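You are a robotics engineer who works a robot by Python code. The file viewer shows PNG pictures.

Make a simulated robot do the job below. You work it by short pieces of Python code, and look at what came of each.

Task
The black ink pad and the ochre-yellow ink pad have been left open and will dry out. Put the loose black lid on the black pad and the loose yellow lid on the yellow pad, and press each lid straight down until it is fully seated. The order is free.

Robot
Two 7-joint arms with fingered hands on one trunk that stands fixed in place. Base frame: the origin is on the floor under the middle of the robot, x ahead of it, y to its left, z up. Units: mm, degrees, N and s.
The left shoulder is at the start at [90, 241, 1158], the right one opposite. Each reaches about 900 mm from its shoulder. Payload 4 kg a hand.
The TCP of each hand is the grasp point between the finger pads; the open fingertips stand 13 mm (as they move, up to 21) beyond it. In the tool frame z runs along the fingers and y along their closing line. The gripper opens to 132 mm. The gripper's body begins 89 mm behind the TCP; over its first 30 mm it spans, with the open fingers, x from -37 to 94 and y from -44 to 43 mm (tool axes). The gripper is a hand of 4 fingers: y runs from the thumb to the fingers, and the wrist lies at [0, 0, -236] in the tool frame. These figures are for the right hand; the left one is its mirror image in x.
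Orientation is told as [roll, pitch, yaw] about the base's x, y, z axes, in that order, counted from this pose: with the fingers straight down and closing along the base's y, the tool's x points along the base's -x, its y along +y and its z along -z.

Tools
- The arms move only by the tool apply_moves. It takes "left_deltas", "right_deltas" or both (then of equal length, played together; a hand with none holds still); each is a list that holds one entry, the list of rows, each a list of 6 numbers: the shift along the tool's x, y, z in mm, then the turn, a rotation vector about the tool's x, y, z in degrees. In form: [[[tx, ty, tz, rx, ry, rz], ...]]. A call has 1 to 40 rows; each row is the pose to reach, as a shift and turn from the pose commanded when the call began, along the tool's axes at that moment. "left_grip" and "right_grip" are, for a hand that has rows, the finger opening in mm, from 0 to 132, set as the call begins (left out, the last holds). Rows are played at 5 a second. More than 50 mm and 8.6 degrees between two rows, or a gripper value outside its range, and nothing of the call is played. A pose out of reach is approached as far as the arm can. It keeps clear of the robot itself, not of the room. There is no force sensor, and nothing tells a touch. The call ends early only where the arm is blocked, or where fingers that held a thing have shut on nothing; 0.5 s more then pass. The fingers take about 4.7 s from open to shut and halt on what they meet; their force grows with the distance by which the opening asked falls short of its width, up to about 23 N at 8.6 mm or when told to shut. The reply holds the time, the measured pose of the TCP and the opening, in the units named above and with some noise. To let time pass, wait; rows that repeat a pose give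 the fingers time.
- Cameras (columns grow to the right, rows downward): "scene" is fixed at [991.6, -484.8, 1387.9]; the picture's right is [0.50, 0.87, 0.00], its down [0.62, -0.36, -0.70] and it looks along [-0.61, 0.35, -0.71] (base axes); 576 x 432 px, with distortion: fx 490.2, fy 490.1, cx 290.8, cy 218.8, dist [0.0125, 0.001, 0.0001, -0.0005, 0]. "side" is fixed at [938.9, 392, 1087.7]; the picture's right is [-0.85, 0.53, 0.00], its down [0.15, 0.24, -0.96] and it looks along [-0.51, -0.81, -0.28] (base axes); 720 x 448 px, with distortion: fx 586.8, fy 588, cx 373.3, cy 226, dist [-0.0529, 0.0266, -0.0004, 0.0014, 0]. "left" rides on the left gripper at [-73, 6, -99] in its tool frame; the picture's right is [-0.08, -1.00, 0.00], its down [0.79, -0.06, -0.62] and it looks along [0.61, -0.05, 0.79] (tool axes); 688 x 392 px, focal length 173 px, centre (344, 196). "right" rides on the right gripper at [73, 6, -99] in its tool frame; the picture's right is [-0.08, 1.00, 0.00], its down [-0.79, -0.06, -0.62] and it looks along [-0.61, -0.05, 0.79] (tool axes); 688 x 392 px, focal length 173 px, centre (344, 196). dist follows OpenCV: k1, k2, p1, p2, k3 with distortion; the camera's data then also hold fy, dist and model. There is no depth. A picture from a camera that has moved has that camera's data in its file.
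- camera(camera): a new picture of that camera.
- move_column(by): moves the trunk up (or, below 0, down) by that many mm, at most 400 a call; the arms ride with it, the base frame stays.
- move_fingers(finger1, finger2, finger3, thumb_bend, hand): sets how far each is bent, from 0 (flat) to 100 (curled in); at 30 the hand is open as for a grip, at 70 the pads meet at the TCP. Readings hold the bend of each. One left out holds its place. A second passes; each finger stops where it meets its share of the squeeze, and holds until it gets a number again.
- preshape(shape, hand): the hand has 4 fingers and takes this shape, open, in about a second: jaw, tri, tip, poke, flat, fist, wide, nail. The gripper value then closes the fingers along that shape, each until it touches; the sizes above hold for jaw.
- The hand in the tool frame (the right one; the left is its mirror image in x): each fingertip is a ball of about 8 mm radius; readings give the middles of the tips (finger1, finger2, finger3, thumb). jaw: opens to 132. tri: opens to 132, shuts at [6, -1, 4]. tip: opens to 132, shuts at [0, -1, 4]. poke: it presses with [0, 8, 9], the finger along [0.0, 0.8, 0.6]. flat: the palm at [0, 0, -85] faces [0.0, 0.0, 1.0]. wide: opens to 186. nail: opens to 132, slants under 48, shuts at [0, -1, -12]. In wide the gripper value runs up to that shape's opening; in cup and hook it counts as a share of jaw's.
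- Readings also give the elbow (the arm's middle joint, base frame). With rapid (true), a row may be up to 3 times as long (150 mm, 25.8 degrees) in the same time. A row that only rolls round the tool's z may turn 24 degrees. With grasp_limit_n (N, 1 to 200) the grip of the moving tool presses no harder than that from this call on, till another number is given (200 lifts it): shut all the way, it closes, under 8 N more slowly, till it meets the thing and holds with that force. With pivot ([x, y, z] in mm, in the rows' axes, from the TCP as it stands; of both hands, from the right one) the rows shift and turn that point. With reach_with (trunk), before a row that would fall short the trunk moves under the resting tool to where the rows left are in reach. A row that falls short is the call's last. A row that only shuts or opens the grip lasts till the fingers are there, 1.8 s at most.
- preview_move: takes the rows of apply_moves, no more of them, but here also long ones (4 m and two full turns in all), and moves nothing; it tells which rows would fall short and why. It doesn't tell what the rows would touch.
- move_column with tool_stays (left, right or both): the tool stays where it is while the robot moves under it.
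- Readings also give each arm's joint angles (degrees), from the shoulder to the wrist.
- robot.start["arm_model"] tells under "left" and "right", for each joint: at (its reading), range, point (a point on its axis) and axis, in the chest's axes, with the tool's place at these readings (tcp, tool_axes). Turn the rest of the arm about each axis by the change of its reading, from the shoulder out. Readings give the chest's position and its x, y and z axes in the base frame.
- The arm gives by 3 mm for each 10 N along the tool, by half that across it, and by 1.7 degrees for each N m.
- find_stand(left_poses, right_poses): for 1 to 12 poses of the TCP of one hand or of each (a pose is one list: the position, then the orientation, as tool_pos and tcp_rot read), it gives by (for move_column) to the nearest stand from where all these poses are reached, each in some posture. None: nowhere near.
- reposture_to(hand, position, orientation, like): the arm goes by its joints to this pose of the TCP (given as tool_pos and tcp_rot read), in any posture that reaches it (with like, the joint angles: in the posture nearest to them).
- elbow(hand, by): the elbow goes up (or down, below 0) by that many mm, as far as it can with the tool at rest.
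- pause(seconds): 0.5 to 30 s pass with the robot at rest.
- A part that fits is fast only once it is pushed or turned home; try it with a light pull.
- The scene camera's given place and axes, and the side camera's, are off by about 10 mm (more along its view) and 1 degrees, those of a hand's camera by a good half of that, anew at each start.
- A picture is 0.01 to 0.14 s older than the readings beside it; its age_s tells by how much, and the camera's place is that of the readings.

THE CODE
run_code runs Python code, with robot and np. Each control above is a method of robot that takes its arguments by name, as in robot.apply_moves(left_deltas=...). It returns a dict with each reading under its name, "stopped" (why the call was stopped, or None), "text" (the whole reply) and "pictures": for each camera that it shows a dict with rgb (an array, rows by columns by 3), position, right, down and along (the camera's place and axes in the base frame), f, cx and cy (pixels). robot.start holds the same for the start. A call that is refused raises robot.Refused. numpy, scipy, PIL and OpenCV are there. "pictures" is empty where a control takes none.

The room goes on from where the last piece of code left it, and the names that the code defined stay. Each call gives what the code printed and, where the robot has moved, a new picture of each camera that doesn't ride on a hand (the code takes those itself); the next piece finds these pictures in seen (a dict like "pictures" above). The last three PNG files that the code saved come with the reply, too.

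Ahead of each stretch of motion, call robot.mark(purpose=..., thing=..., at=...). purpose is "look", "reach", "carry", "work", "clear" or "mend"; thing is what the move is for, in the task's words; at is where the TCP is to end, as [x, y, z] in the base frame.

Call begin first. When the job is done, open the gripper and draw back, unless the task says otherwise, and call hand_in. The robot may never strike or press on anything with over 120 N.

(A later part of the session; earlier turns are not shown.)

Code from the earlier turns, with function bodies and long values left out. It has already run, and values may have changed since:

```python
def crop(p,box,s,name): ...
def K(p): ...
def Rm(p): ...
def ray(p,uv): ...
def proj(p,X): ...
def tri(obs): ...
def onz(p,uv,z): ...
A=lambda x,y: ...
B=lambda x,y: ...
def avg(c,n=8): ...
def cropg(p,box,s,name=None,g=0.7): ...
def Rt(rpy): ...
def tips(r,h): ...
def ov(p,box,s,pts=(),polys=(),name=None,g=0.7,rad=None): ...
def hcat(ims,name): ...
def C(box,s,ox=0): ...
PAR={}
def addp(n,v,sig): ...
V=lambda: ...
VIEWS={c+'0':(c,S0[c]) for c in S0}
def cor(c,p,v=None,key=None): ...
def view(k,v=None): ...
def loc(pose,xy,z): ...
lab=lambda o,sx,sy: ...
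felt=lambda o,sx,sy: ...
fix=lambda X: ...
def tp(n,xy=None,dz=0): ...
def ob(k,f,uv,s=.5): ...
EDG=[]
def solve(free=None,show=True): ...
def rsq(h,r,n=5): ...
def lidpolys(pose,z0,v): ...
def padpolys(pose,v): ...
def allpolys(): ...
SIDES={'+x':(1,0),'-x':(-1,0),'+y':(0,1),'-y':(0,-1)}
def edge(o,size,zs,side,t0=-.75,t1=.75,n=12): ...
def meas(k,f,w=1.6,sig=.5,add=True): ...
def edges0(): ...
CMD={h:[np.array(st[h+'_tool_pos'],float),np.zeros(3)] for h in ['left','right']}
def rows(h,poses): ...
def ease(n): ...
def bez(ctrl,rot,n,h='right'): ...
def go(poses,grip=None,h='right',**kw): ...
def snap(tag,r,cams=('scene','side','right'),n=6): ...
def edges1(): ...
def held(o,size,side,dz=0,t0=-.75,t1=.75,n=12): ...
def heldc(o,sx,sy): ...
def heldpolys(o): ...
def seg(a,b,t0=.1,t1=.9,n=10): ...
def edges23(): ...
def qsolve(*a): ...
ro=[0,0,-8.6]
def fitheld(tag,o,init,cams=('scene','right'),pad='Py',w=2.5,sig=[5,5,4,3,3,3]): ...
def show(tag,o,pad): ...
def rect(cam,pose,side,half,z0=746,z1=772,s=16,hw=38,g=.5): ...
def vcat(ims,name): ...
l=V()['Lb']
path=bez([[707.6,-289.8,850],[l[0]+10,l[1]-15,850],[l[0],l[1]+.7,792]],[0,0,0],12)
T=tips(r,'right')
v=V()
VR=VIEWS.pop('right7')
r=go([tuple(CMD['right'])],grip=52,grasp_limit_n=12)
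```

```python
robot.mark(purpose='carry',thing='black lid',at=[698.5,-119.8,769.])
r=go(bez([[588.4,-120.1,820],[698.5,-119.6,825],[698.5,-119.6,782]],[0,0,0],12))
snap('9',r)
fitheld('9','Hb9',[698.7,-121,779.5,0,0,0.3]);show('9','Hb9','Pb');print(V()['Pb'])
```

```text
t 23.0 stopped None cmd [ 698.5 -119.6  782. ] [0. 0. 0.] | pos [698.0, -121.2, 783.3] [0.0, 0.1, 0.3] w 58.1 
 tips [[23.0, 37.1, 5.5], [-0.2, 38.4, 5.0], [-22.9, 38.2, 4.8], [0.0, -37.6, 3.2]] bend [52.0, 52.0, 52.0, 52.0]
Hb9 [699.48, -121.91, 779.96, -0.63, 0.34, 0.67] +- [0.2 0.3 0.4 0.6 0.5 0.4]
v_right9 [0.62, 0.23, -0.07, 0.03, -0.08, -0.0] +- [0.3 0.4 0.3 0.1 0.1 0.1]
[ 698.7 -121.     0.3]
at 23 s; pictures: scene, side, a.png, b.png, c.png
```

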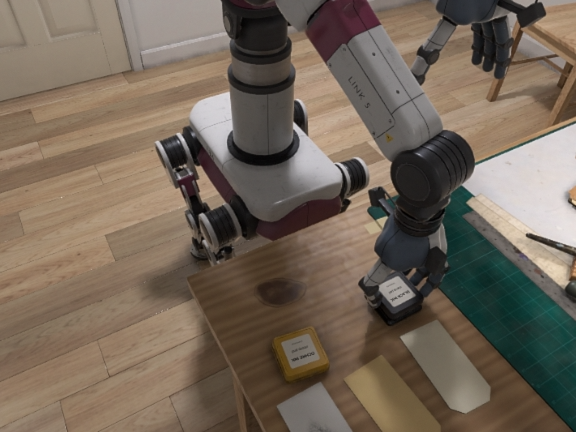

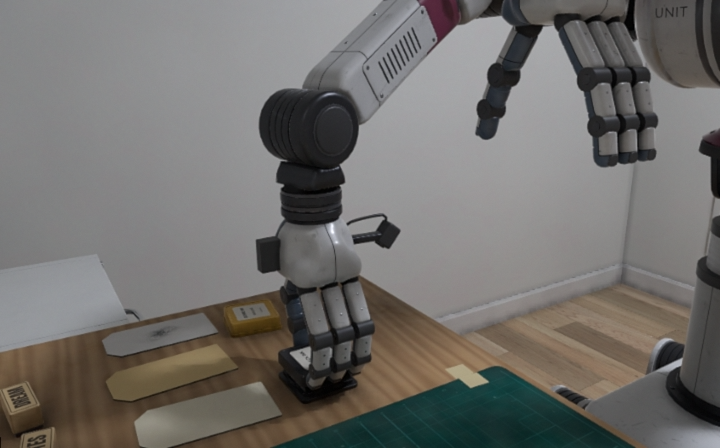

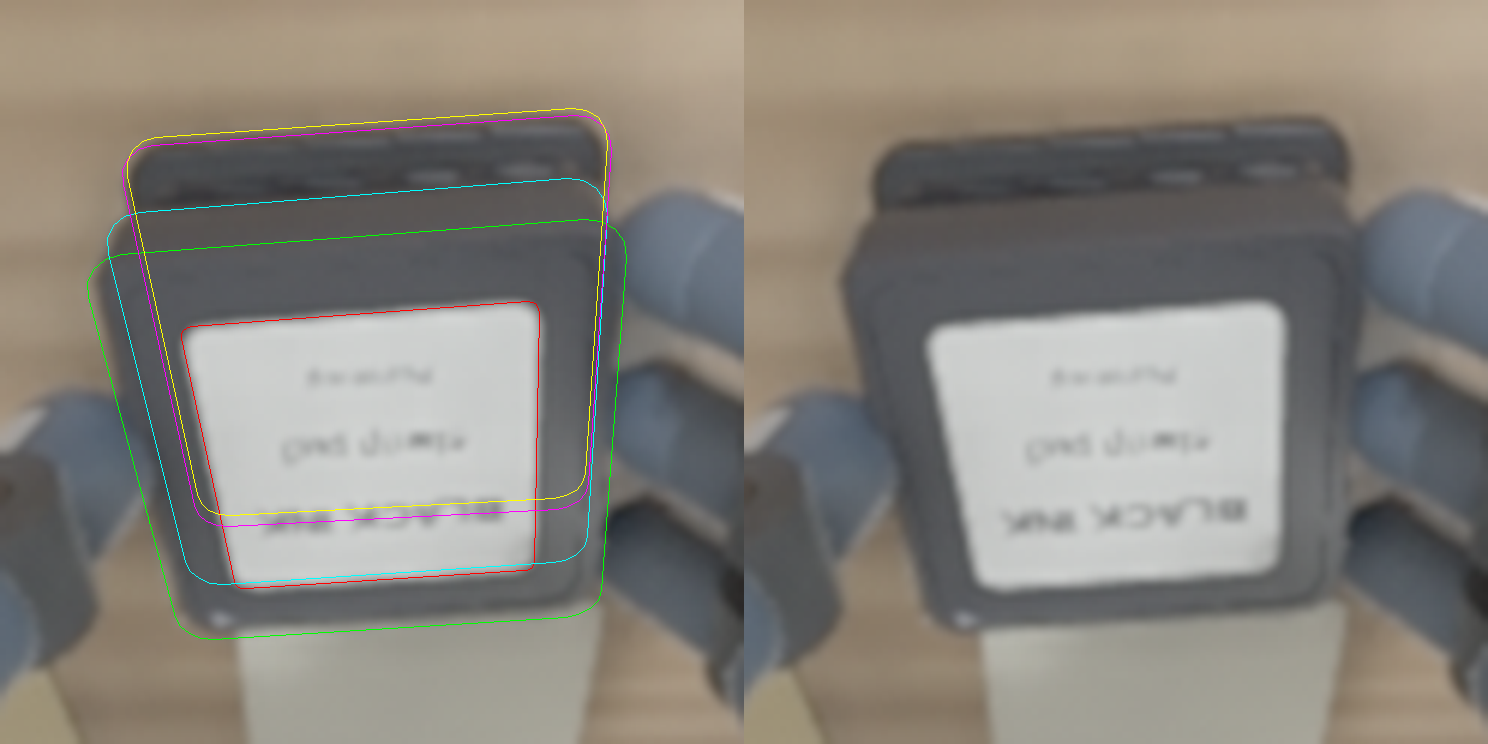

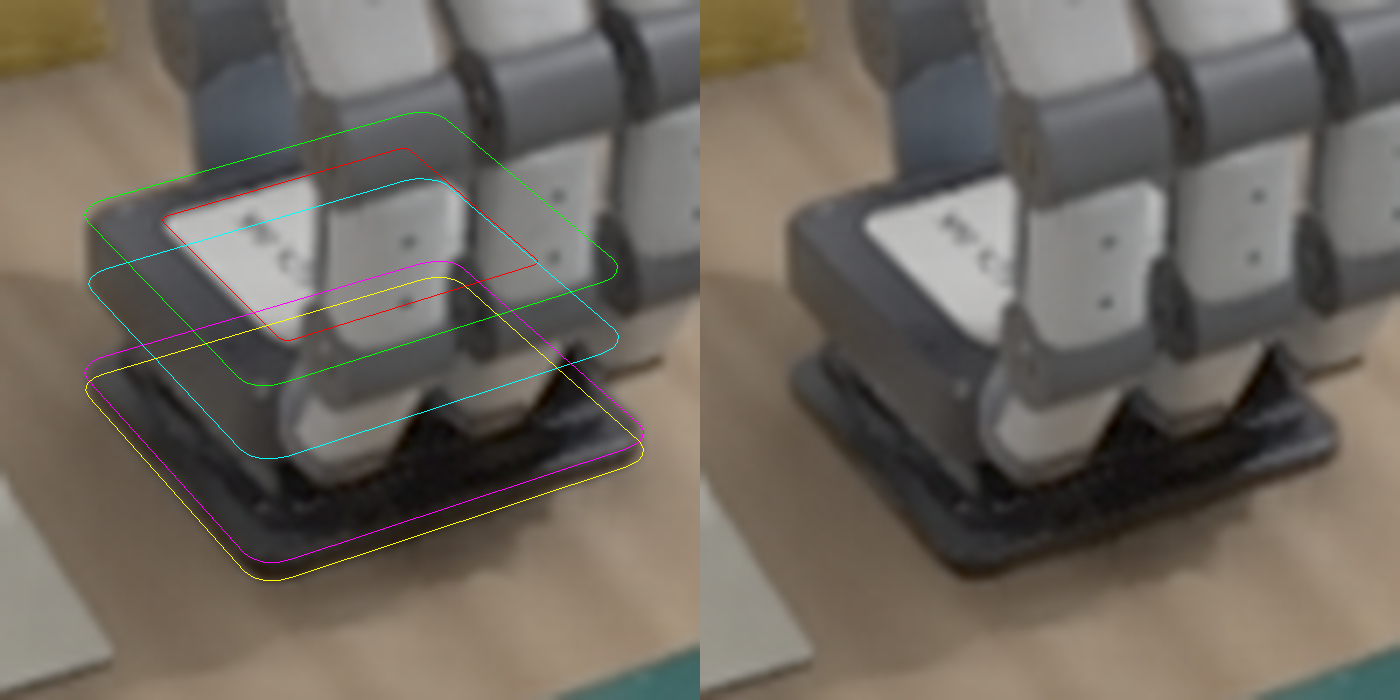

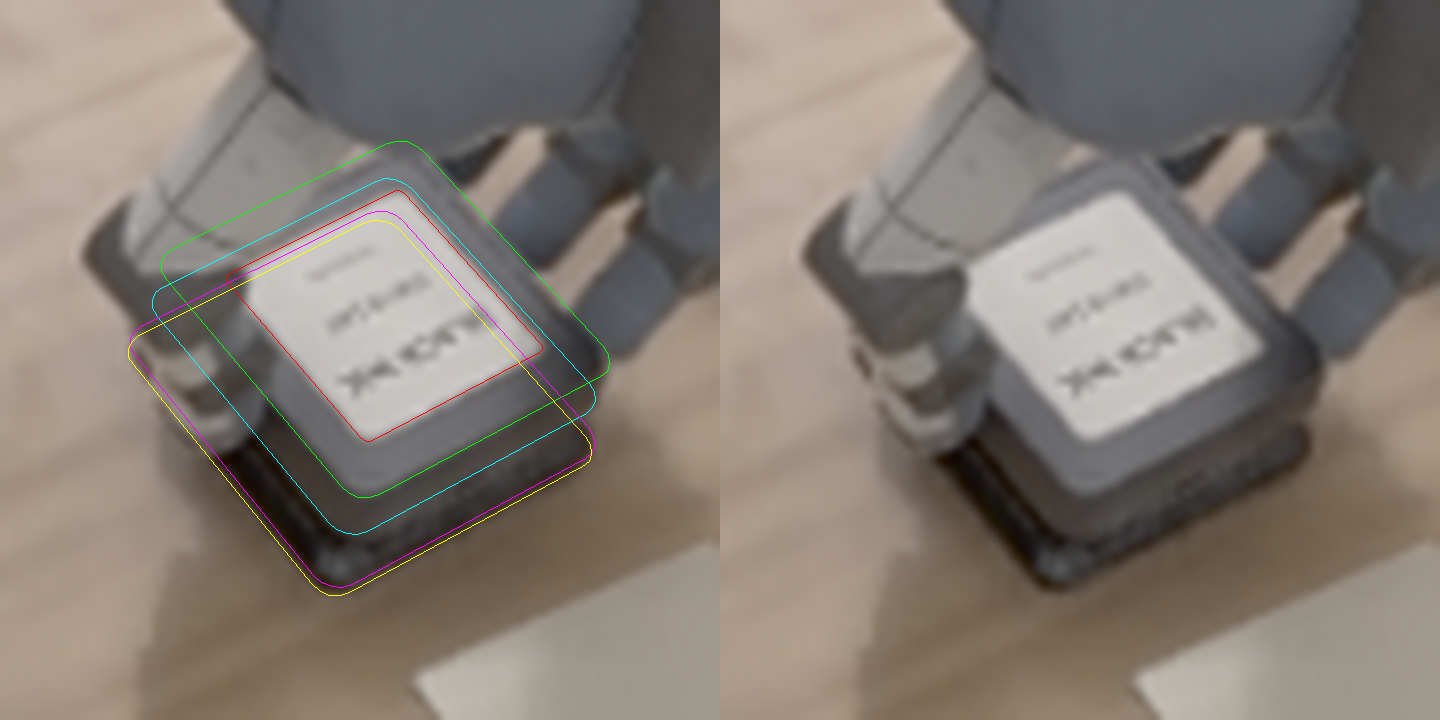

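```python
bx,by=698.1,-118.8;ro=[0,0,-0.3]
robot.mark(purpose='carry',thing='black lid',at=[bx,by,769.])
r=go([([bx,by,z],ro) for z in [780.5,778,775,772,769.5,768,767]])
snap('10',r)
fitheld('10','Hb10',[698.9,-121,767.5,0,0,0.3]);show('10','Hb10','Pb')
```

```text
t 24.9 stopped None cmd [ 698.1 -118.8  767. ] [ 0.   0.  -0.3] | pos [698.6, -120.1, 770.4] [0.0, 0.1, -0.2] w 58.1 
 tips [[23.0, 37.1, 5.5], [-0.2, 38.4, 5.0], [-22.9, 38.2, 4.8], [0.0, -37.6, 3.2]] bend [52.0, 52.0, 52.0, 52.0]
Hb10 [700.11, -121.84, 768.47, -0.4, -0.17, 0.34] +- [0.2 0.3 0.4 0.6 0.5 0.4]
v_right10 [0.73, 0.21, -0.09, 0.04, -0.09, 0.0] +- [0.4 0.4 0.3 0.1 0.1 0.1]
at 25 s; pictures: scene, side, a.png, b.png, c.png
```

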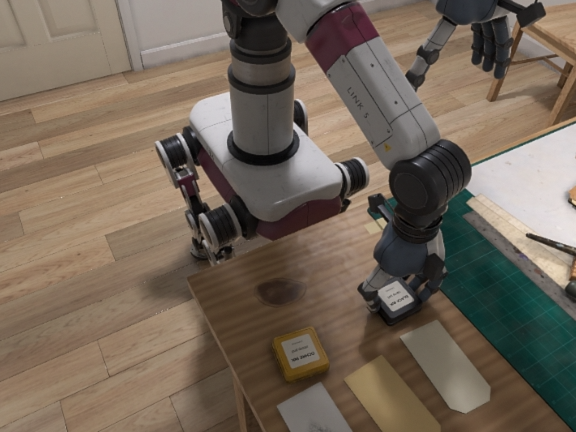

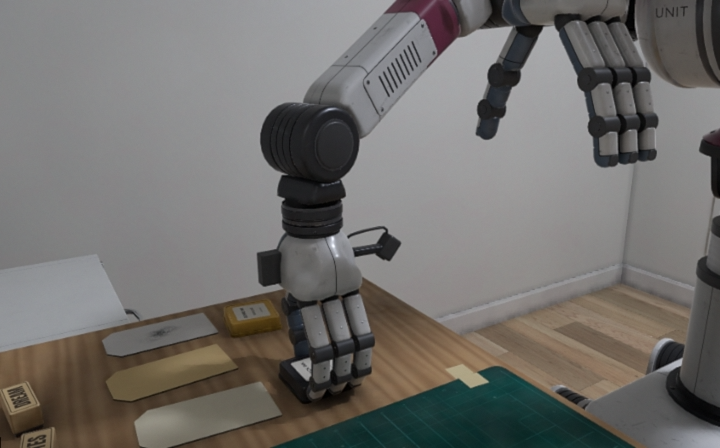

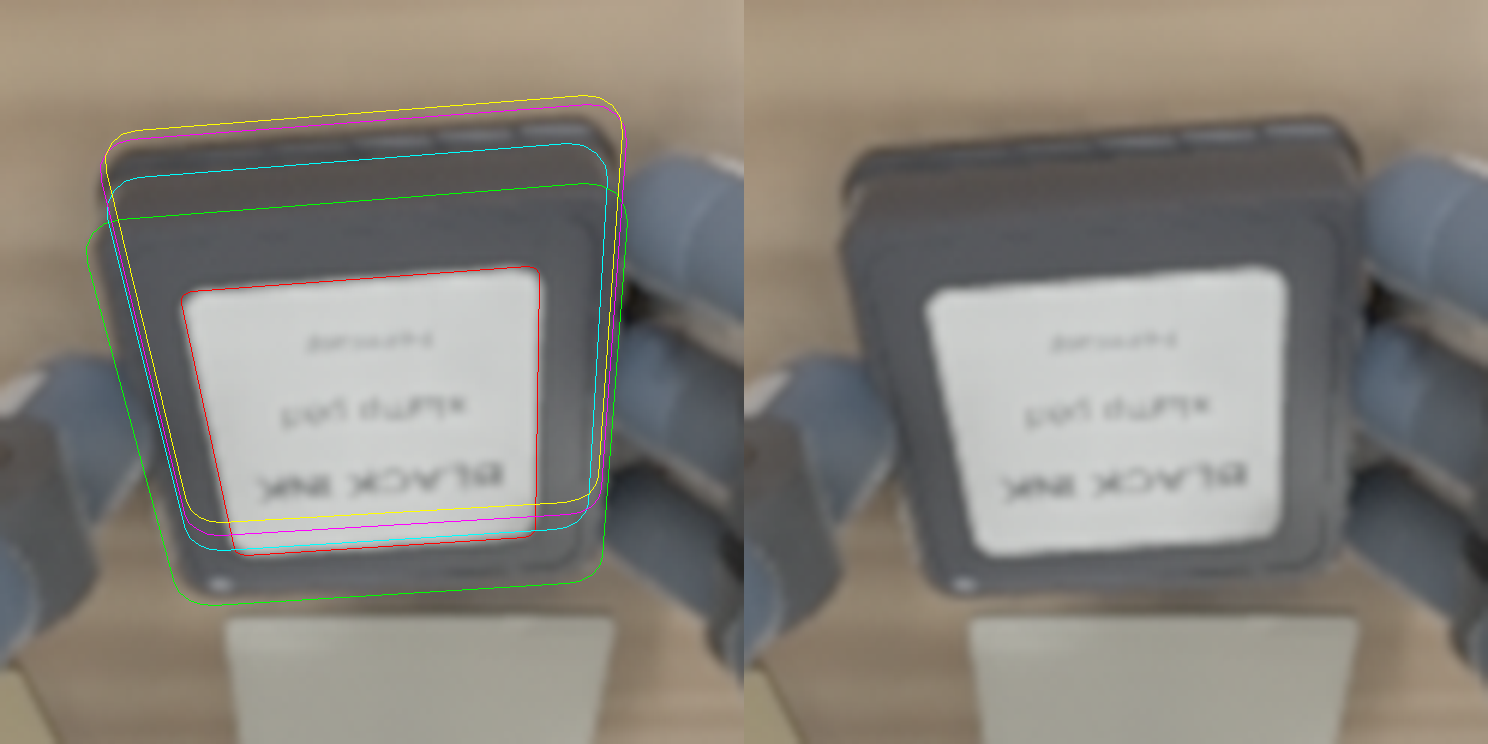

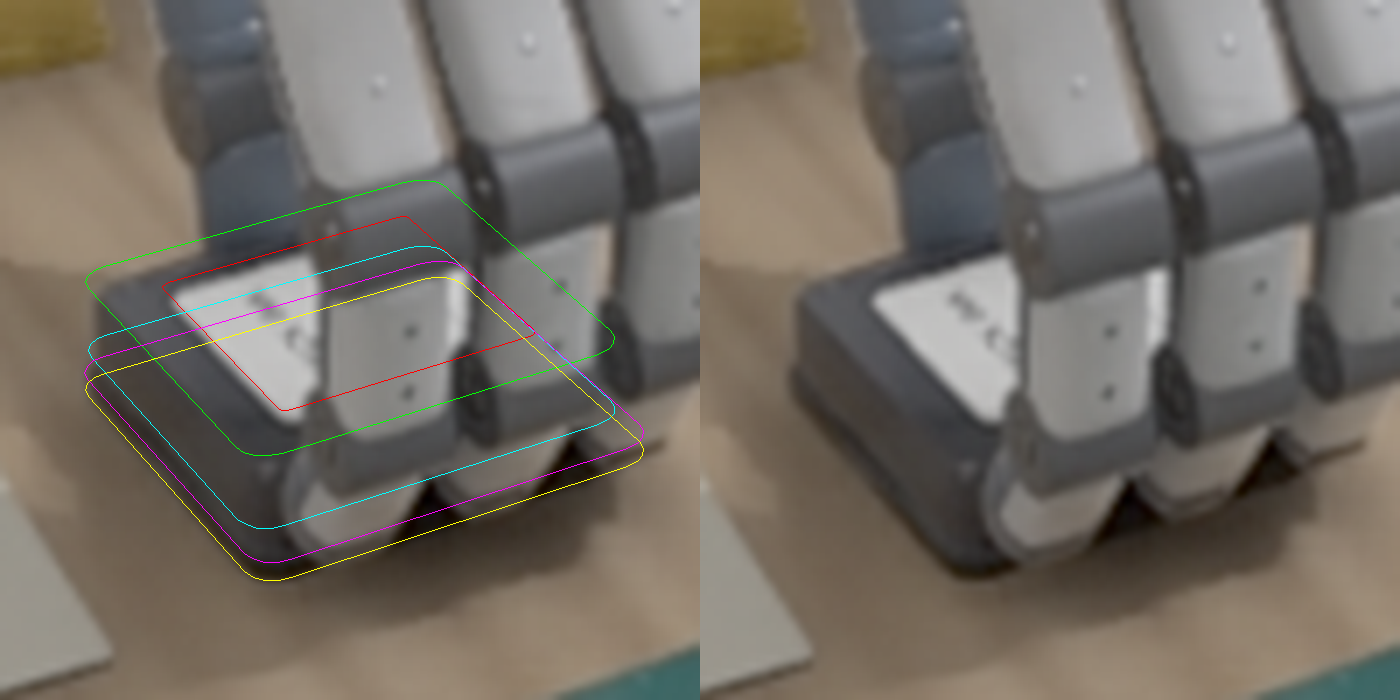

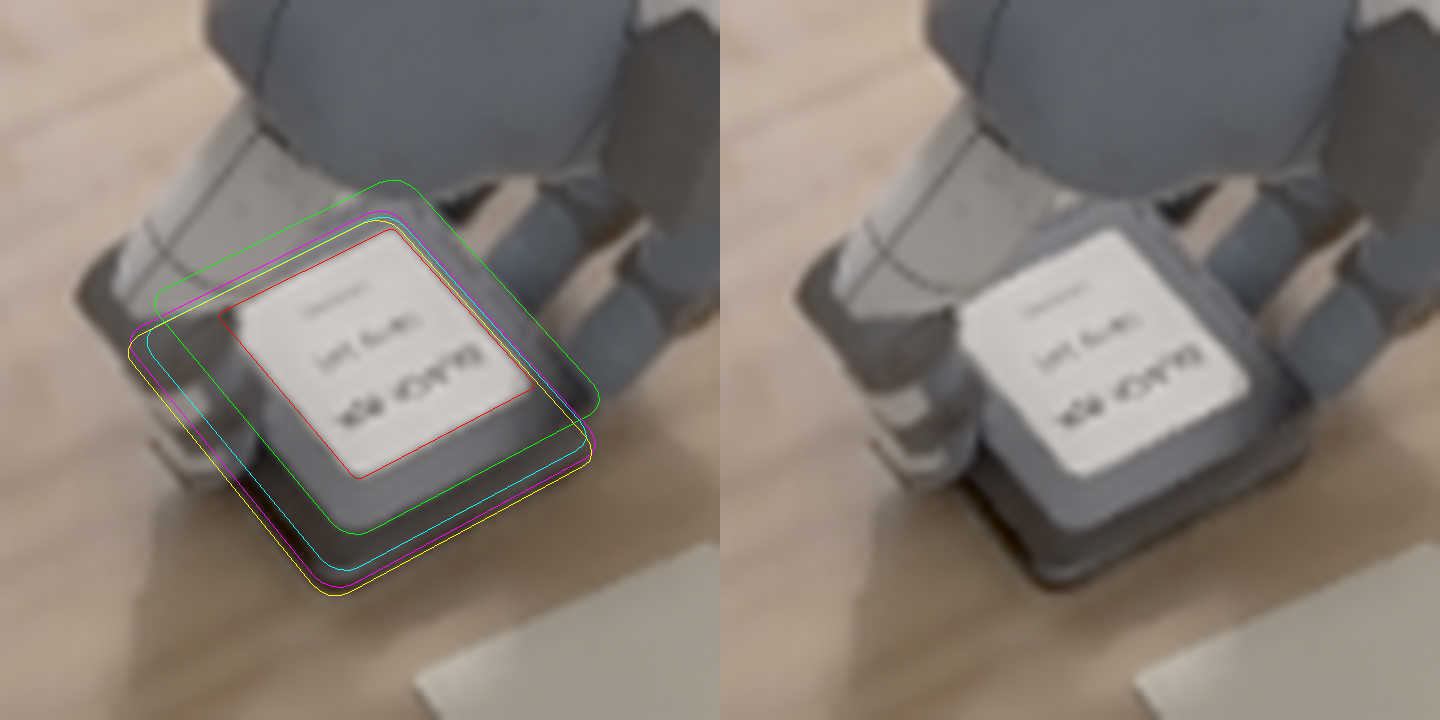

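```python
def fitb(tag,o,init):
    addp(o,init,[5,5,4,3,3,3]);PAR['v_right'+tag][2]=np.array([1,1,1,.2,.2,.2]);n0=len(EDG)
    for it in range(3):
        del EDG[n0:];w=2.5 if it==0 else 1.6
        for s in SIDES:
            meas('scene'+tag,held(o,'lab',s,t0=-.5),w=w);meas('right'+tag,held(o,'lab',s),w=w*1.6,sig=.7)
        meas('side'+tag,held(o,'lab','+x'),w=w,sig=.3);meas('side'+tag,held(o,'lab','-y',t0=0),w=w,sig=.3)
        if it<2: solve([o,'v_right'+tag],show=False)
    qsolve([o,'v_right'+tag])
fitb('10','Hb10b',[699.3,-121.2,767,0,0,0.3])
robot.mark(purpose='work',thing='black lid',at=[bx,by,767.])
r=go([([bx,by,z],ro) for z in [766.5,765.5,764,762,760,758.3,757]],grip=48,grasp_limit_n=22)
snap('11',r)
fitb('11','Hb11',[699,-121,765.5,0,0,0.3]);show('11','Hb11','Pb')
```

```text
Hb10b [700.05, -121.51, 767.71, 1.56, 0.5, 0.31] +- [0.1 0.1 0.1 0.4 0.4 0.4]
v_right10 [0.93, 0.09, 0.18, -0.02, -0.12, -0.05] +- [0.5 0.4 0.4 0.2 0.2 0.2]
t 26.5 stopped None cmd [ 698.1 -118.8  757. ] [ 0.   0.  -0.3] | pos [698.3, -120.7, 767.6] [0.0, -0.2, -0.2] w 57.2 
 tips [[23.0, 37.1, 5.5], [0.2, 36.7, 5.1], [-22.7, 37.0, 5.3], [0.0, -37.6, 3.2]] bend [53.0, 53.0, 53.0, 52.0]
Hb11 [699.36, -120.85, 765.88, -0.4, 0.13, 0.03] +- [0.1 0.2 0.2 0.5 0.4 0.4]
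v_right11 [-0.12, -0.55, 1.52, -0.09, 0.01, 0.0] +- [0.5 0.5 0.5 0.2 0.2 0.2]
at 27 s; pictures: scene, side, a.png, b.png, c.png
```

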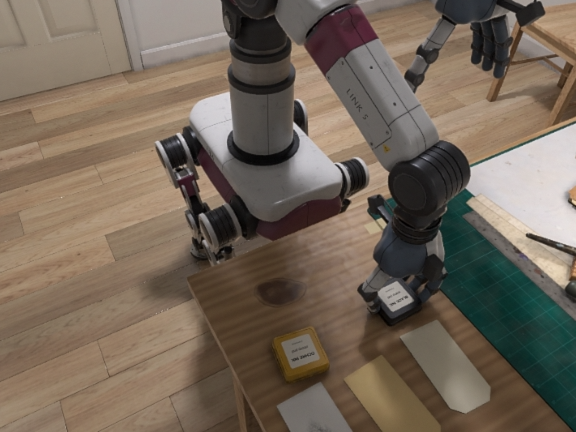

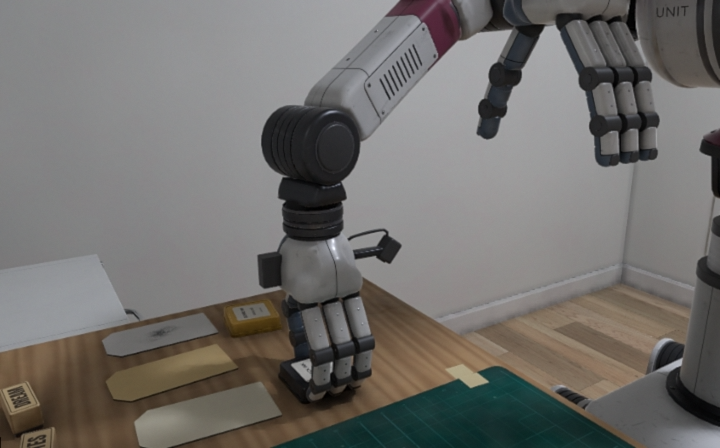

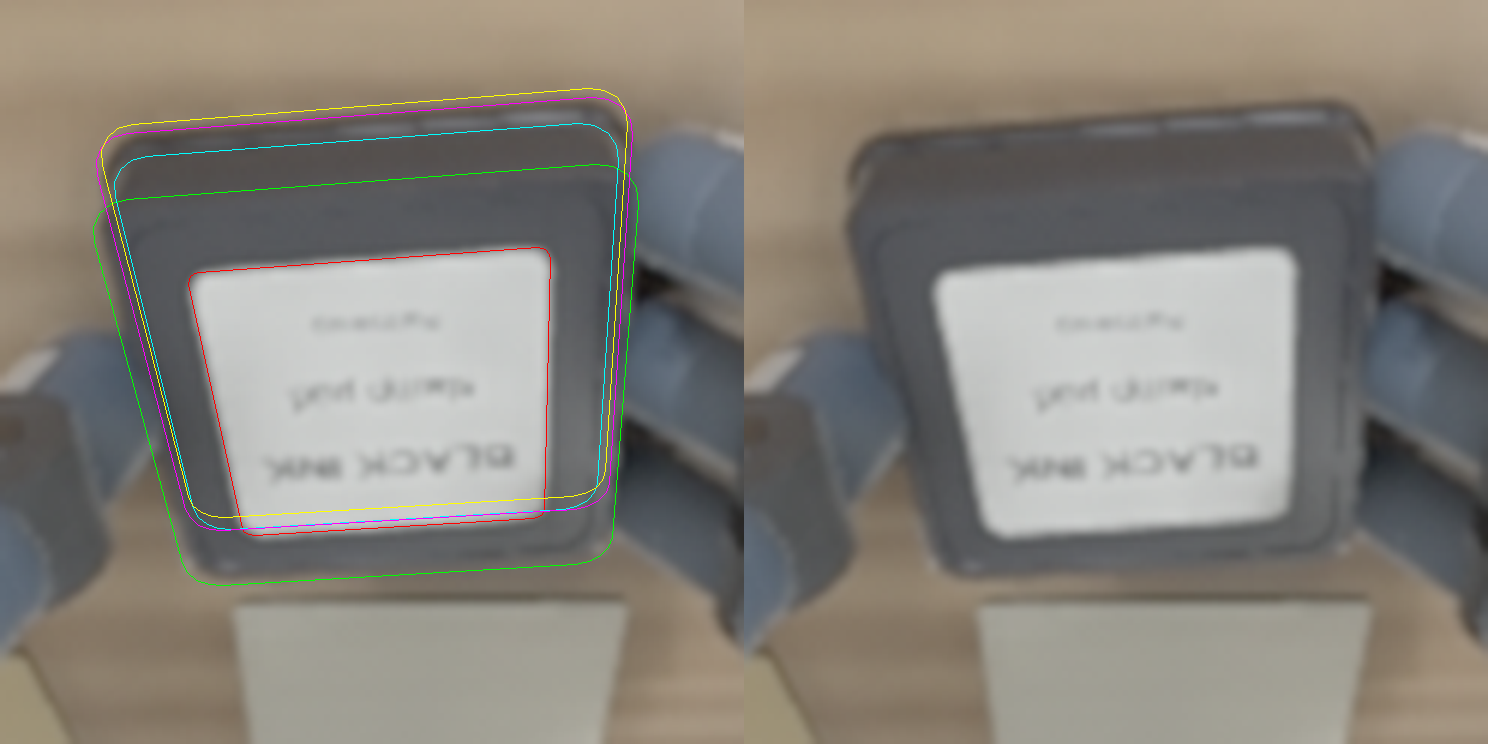

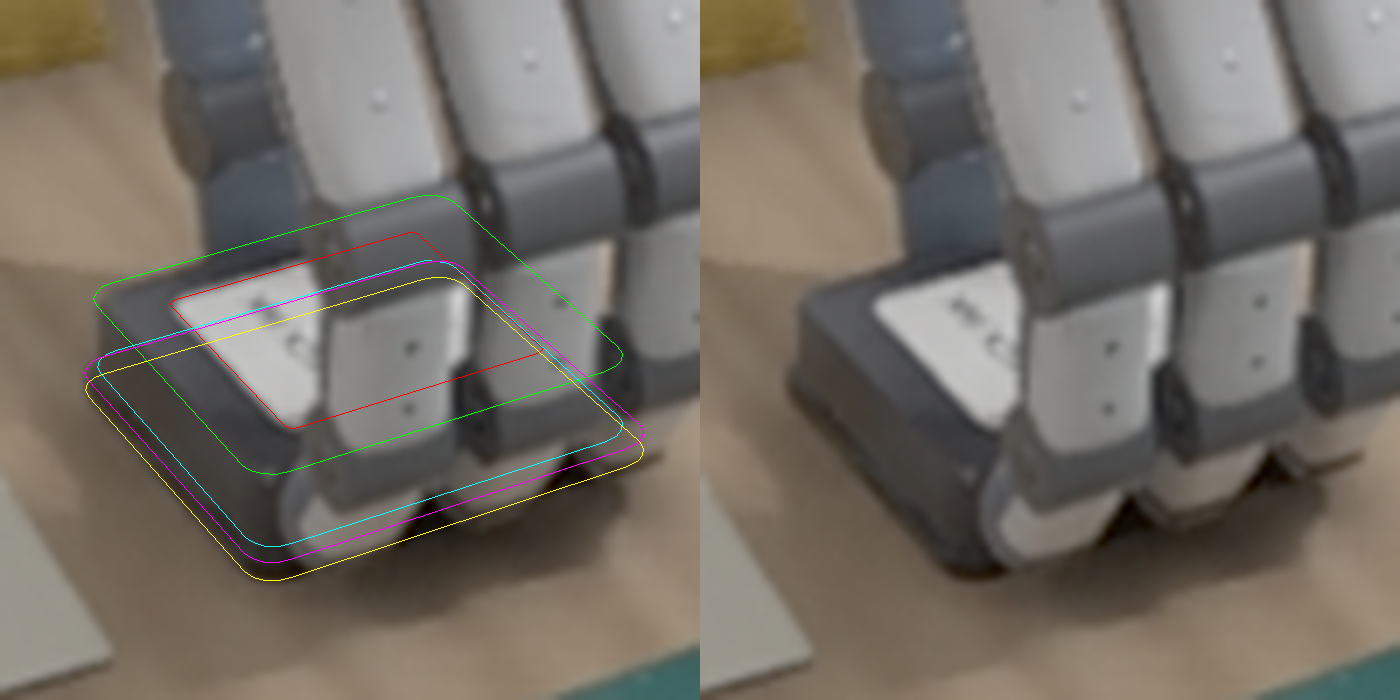

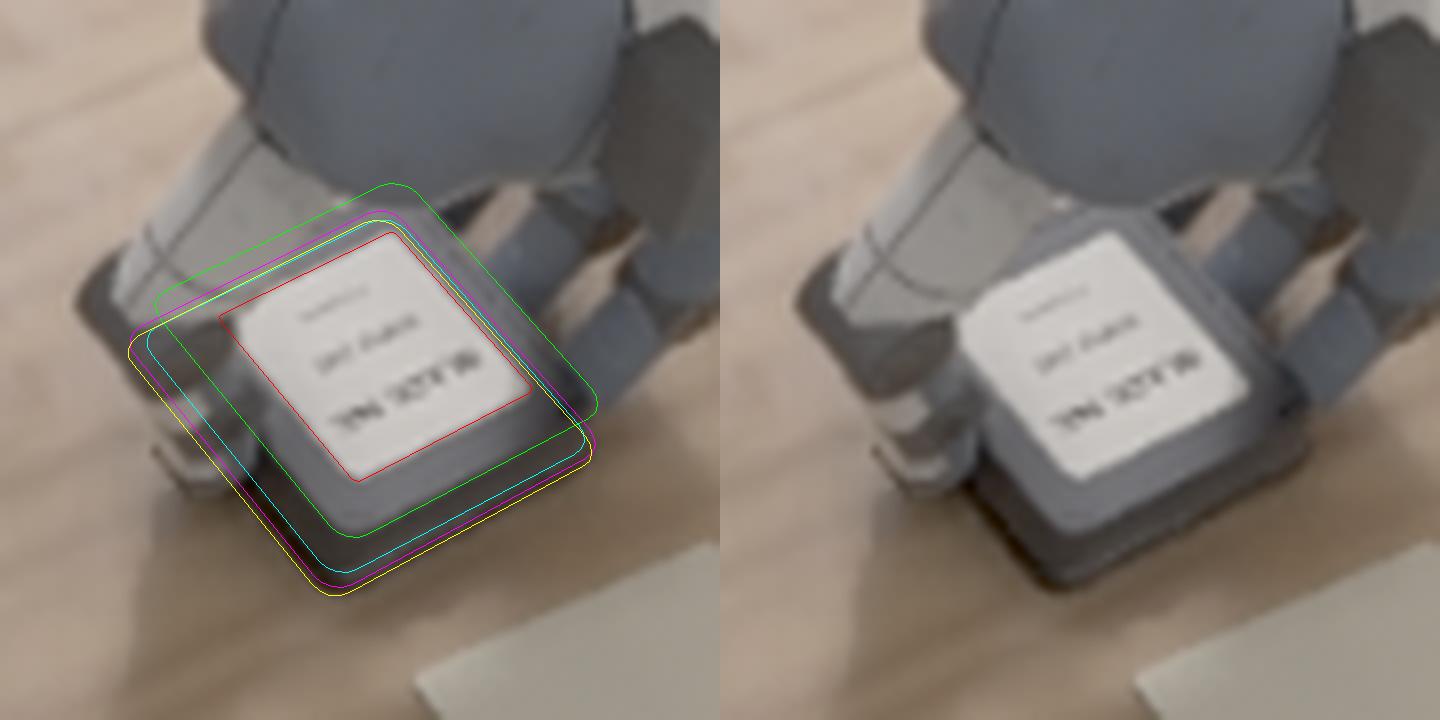

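```python
robot.mark(purpose='work',thing='black lid',at=[bx,by,772.])
r=go(bez([[bx,by,772]],ro,5))
snap('12',r)
fitb('12','Hb12',[699.2,-121.5,770.5,0,0,0.1])
hcat([cropg(view(k),(272,345,362,412),8,g=.5) for k in ['side11','side12']],'b.png')
hcat([cropg(view(k),(290,125,395,185),5,g=.5) for k in ['right10','right11','right12']],'a.png')
hcat([cropg(view(k),(362,272,427,332),8,g=.5) for k in ['scene10','scene11','scene12']],'c.png')
```

```text
t 27.9 stopped None cmd [ 698.1 -118.8  772. ] [ 0.   0.  -0.3] | pos [698.1, -118.9, 772.2] [-0.1, 0.1, -0.2] w 57.3 
 tips [[23.0, 37.1, 5.5], [0.2, 36.7, 5.1], [-22.7, 37.0, 5.3], [0.0, -37.6, 3.2]] bend [53.0, 53.0, 52.0, 53.0]
Hb12 [698.96, -120.6, 770.06, -0.71, 0.19, 0.16] +- [0.1 0.2 0.2 0.5 0.4 0.4]
v_right12 [0.11, 0.28, 0.21, 0.01, -0.02, 0.01] +- [0.5 0.5 0.5 0.2 0.2 0.2]
at 28 s; pictures: scene, side, b.png, a.png, c.png
```

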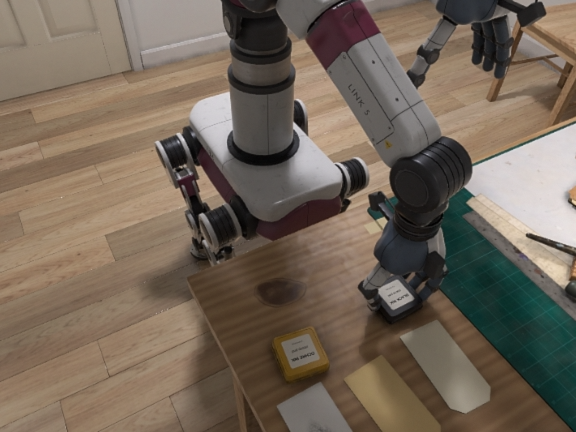

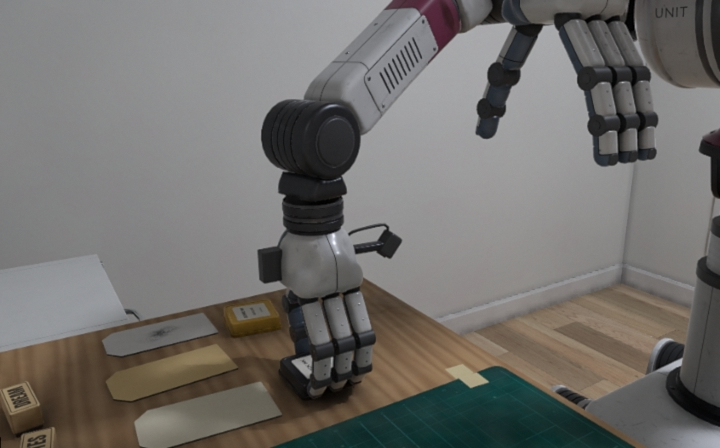

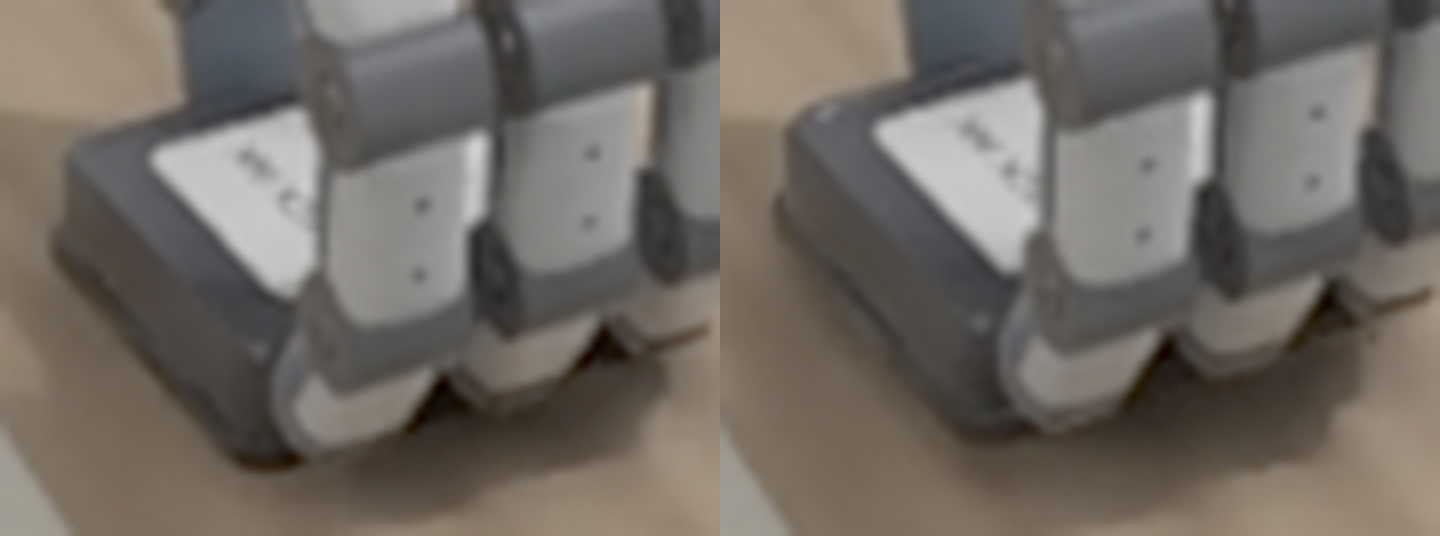

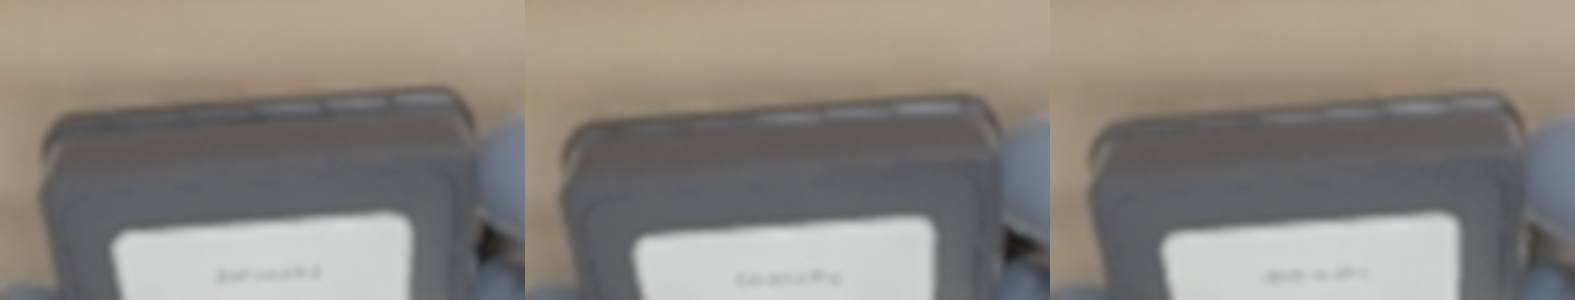

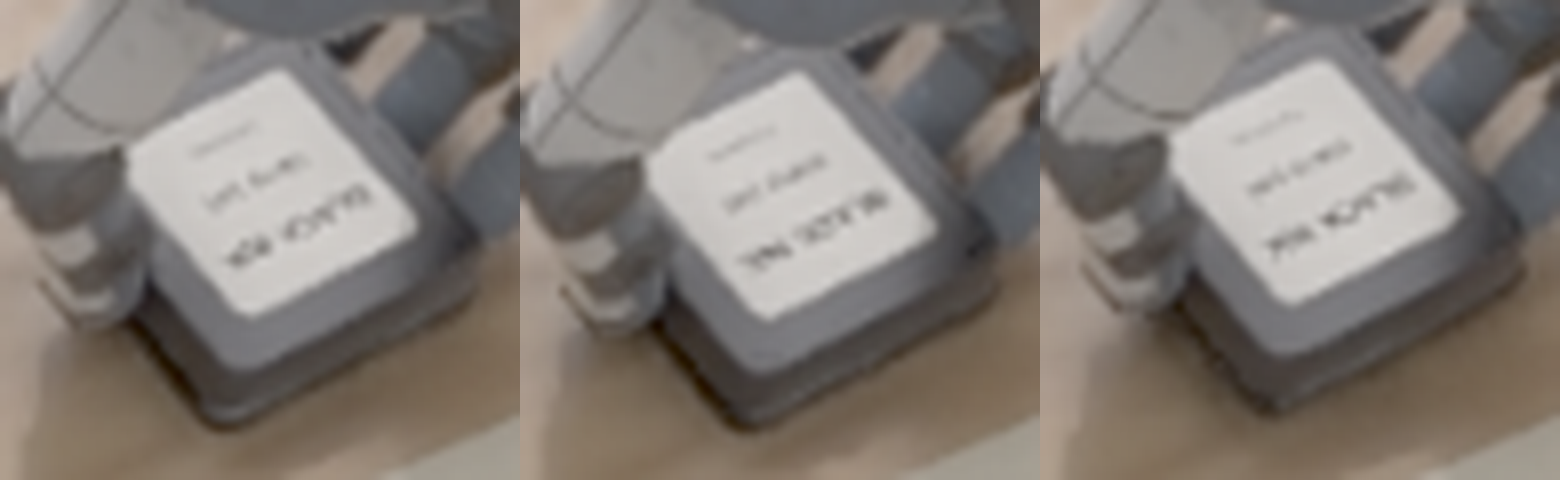

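```python
robot.mark(purpose='carry',thing='black pad with its lid',at=[bx,by,767.5])
r=go(bez([[bx,by,765.8]],ro,4))
robot.mark(purpose='clear',thing='black lid',at=[600.,-210.,890.])
r=go([tuple(CMD['right'])],grip=80)
r=go(bez([[bx,by,840],[670,-145,875],[600,-210,890]],[0,0,0],10),grip=110)
snap('13',r,n=8)
fitheld('13','Hy13',[707.8,-292.5,766,0,0,-8.8],cams=('scene','side'))
fitheld('13','Hb13',[699.3,-120.8,765.9,0,0,0.1],cams=('scene','side'))
v=V()
pb=[*v['Hb13'][:2],v['Hb13'][5]];py=[*v['Hy13'][:2],v['Hy13'][5]]
vcat([rect(view('side13'),pb,'+y',31)[0],rect(view('side13'),py,'+y',31)[0]],'a.png')
cropg(view('side13'),(210,290,380,415),8,'b.png',g=.55)
cropg(view('scene13'),(260,265,435,395),7,'c.png',g=.55)
```

```text
t 28.9 stopped None cmd [ 698.1 -118.8  765.8] [ 0.   0.  -0.3] | pos [699.3, -120.6, 767.2] [0.2, -0.1, -0.2] w 57.3 
 tips [[23.0, 37.1, 5.5], [0.2, 36.7, 5.1], [-22.7, 37.0, 5.3], [0.0, -37.6, 3.2]] bend [53.0, 53.0, 53.0, 53.0]
t 30.1 stopped None cmd [ 698.1 -118.8  765.8] [ 0.   0.  -0.3] | pos [698.0, -119.9, 766.5] [0.0, 0.1, -0.3] w 76.9 
 tips [[23.0, 47.0, 5.5], [-0.2, 47.1, 5.2], [-23.2, 47.5, 5.3], [-0.2, -48.5, 3.0]] bend [46.0, 46.0, 46.0, 47.0]
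t 32.6 stopped None cmd [ 600. -210.  890.] [0. 0. 0.] | pos [598.9, -213.0, 890.9] [0.1, 0.1, -0.3] w 108.3 
 tips [[22.8, 61.9, 5.7], [0.4, 62.7, 5.5], [-23.3, 63.1, 5.3], [0.4, -65.5, 3.7]] bend [37.0, 37.0, 37.0, 37.0]
Hy13 [707.88, -292.58, 766.06, -0.4, -0.25, -8.64] +- [0.1 0.1 0.1 0.4 0.5 0.5]
Hb13 [699.3, -120.91, 765.9, -0.23, 0.49, 0.11] +- [0.1 0.1 0.1 0.3 0.4 0.5]
at 33 s; pictures: scene, side, a.png, b.png, c.png
```

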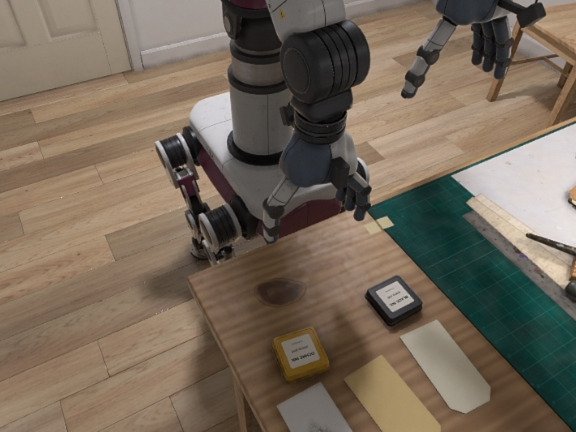

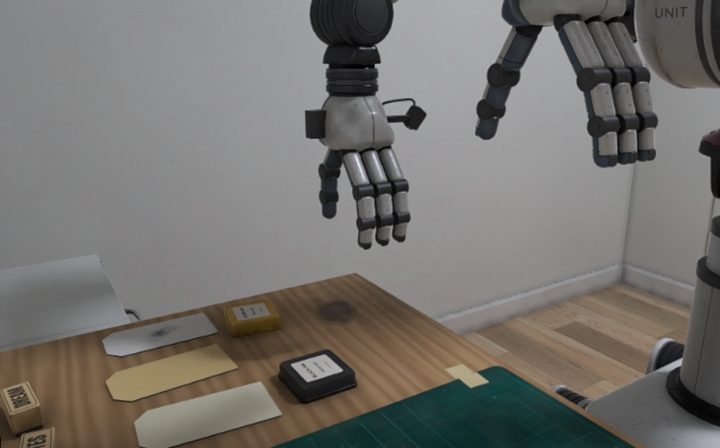

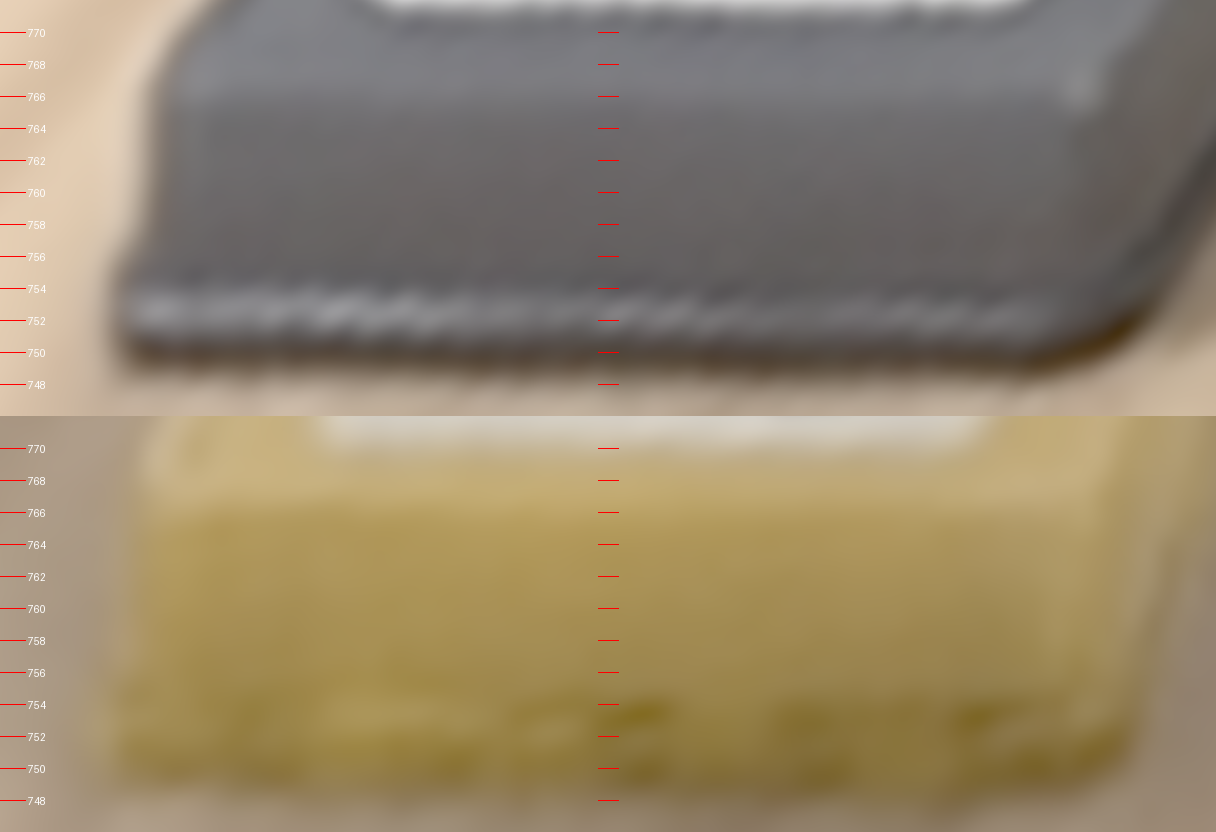

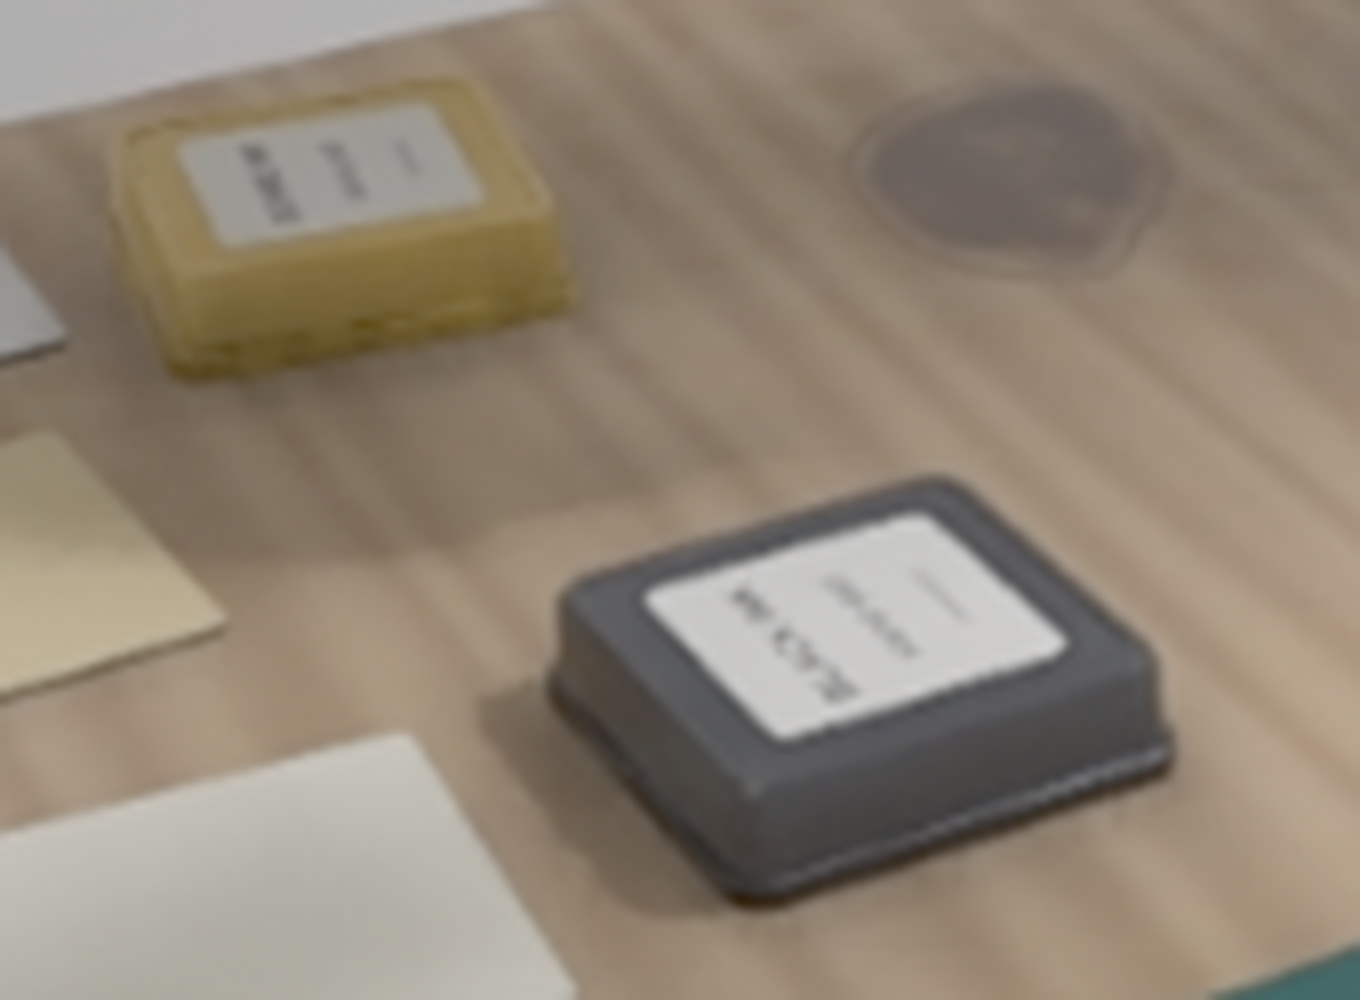

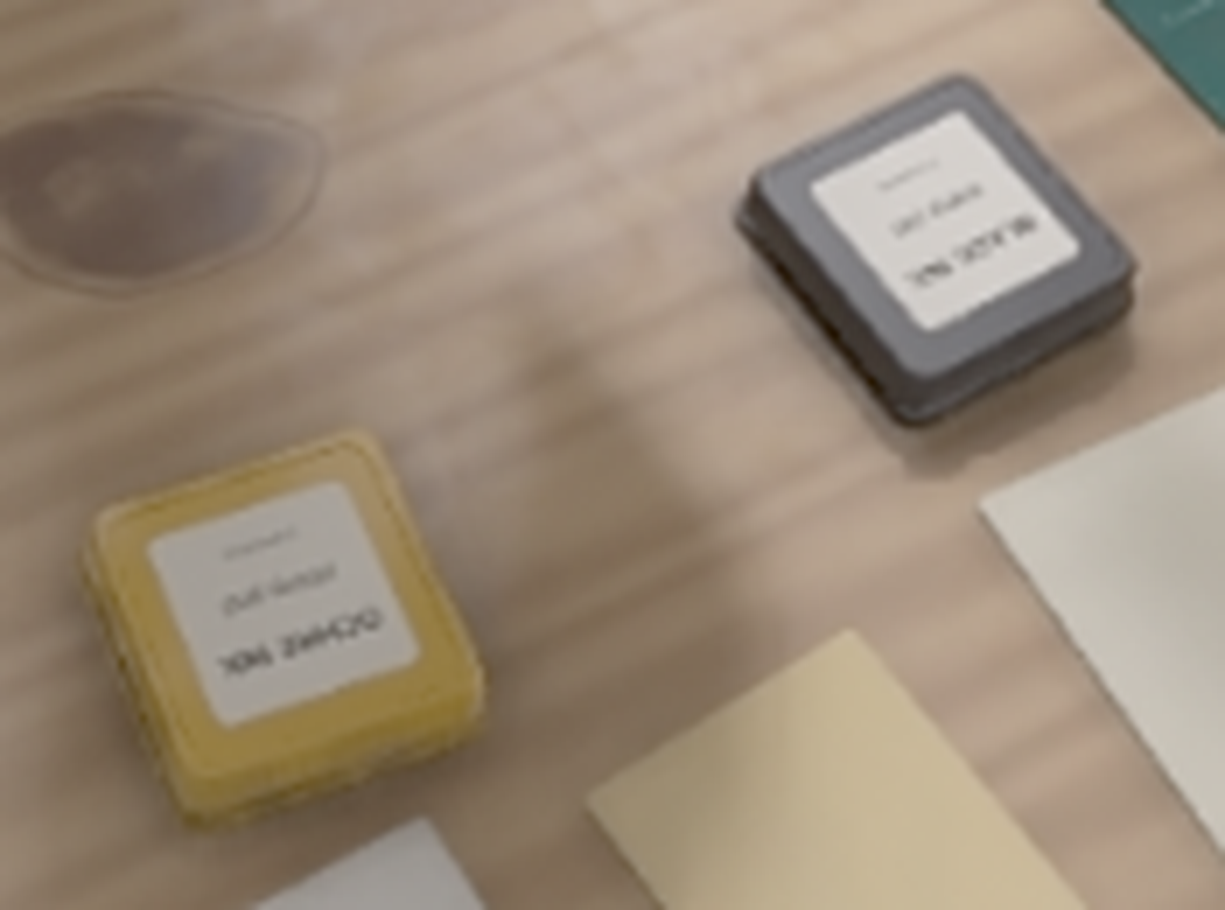

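Request:
hand_in()

```text
Handed in.
```

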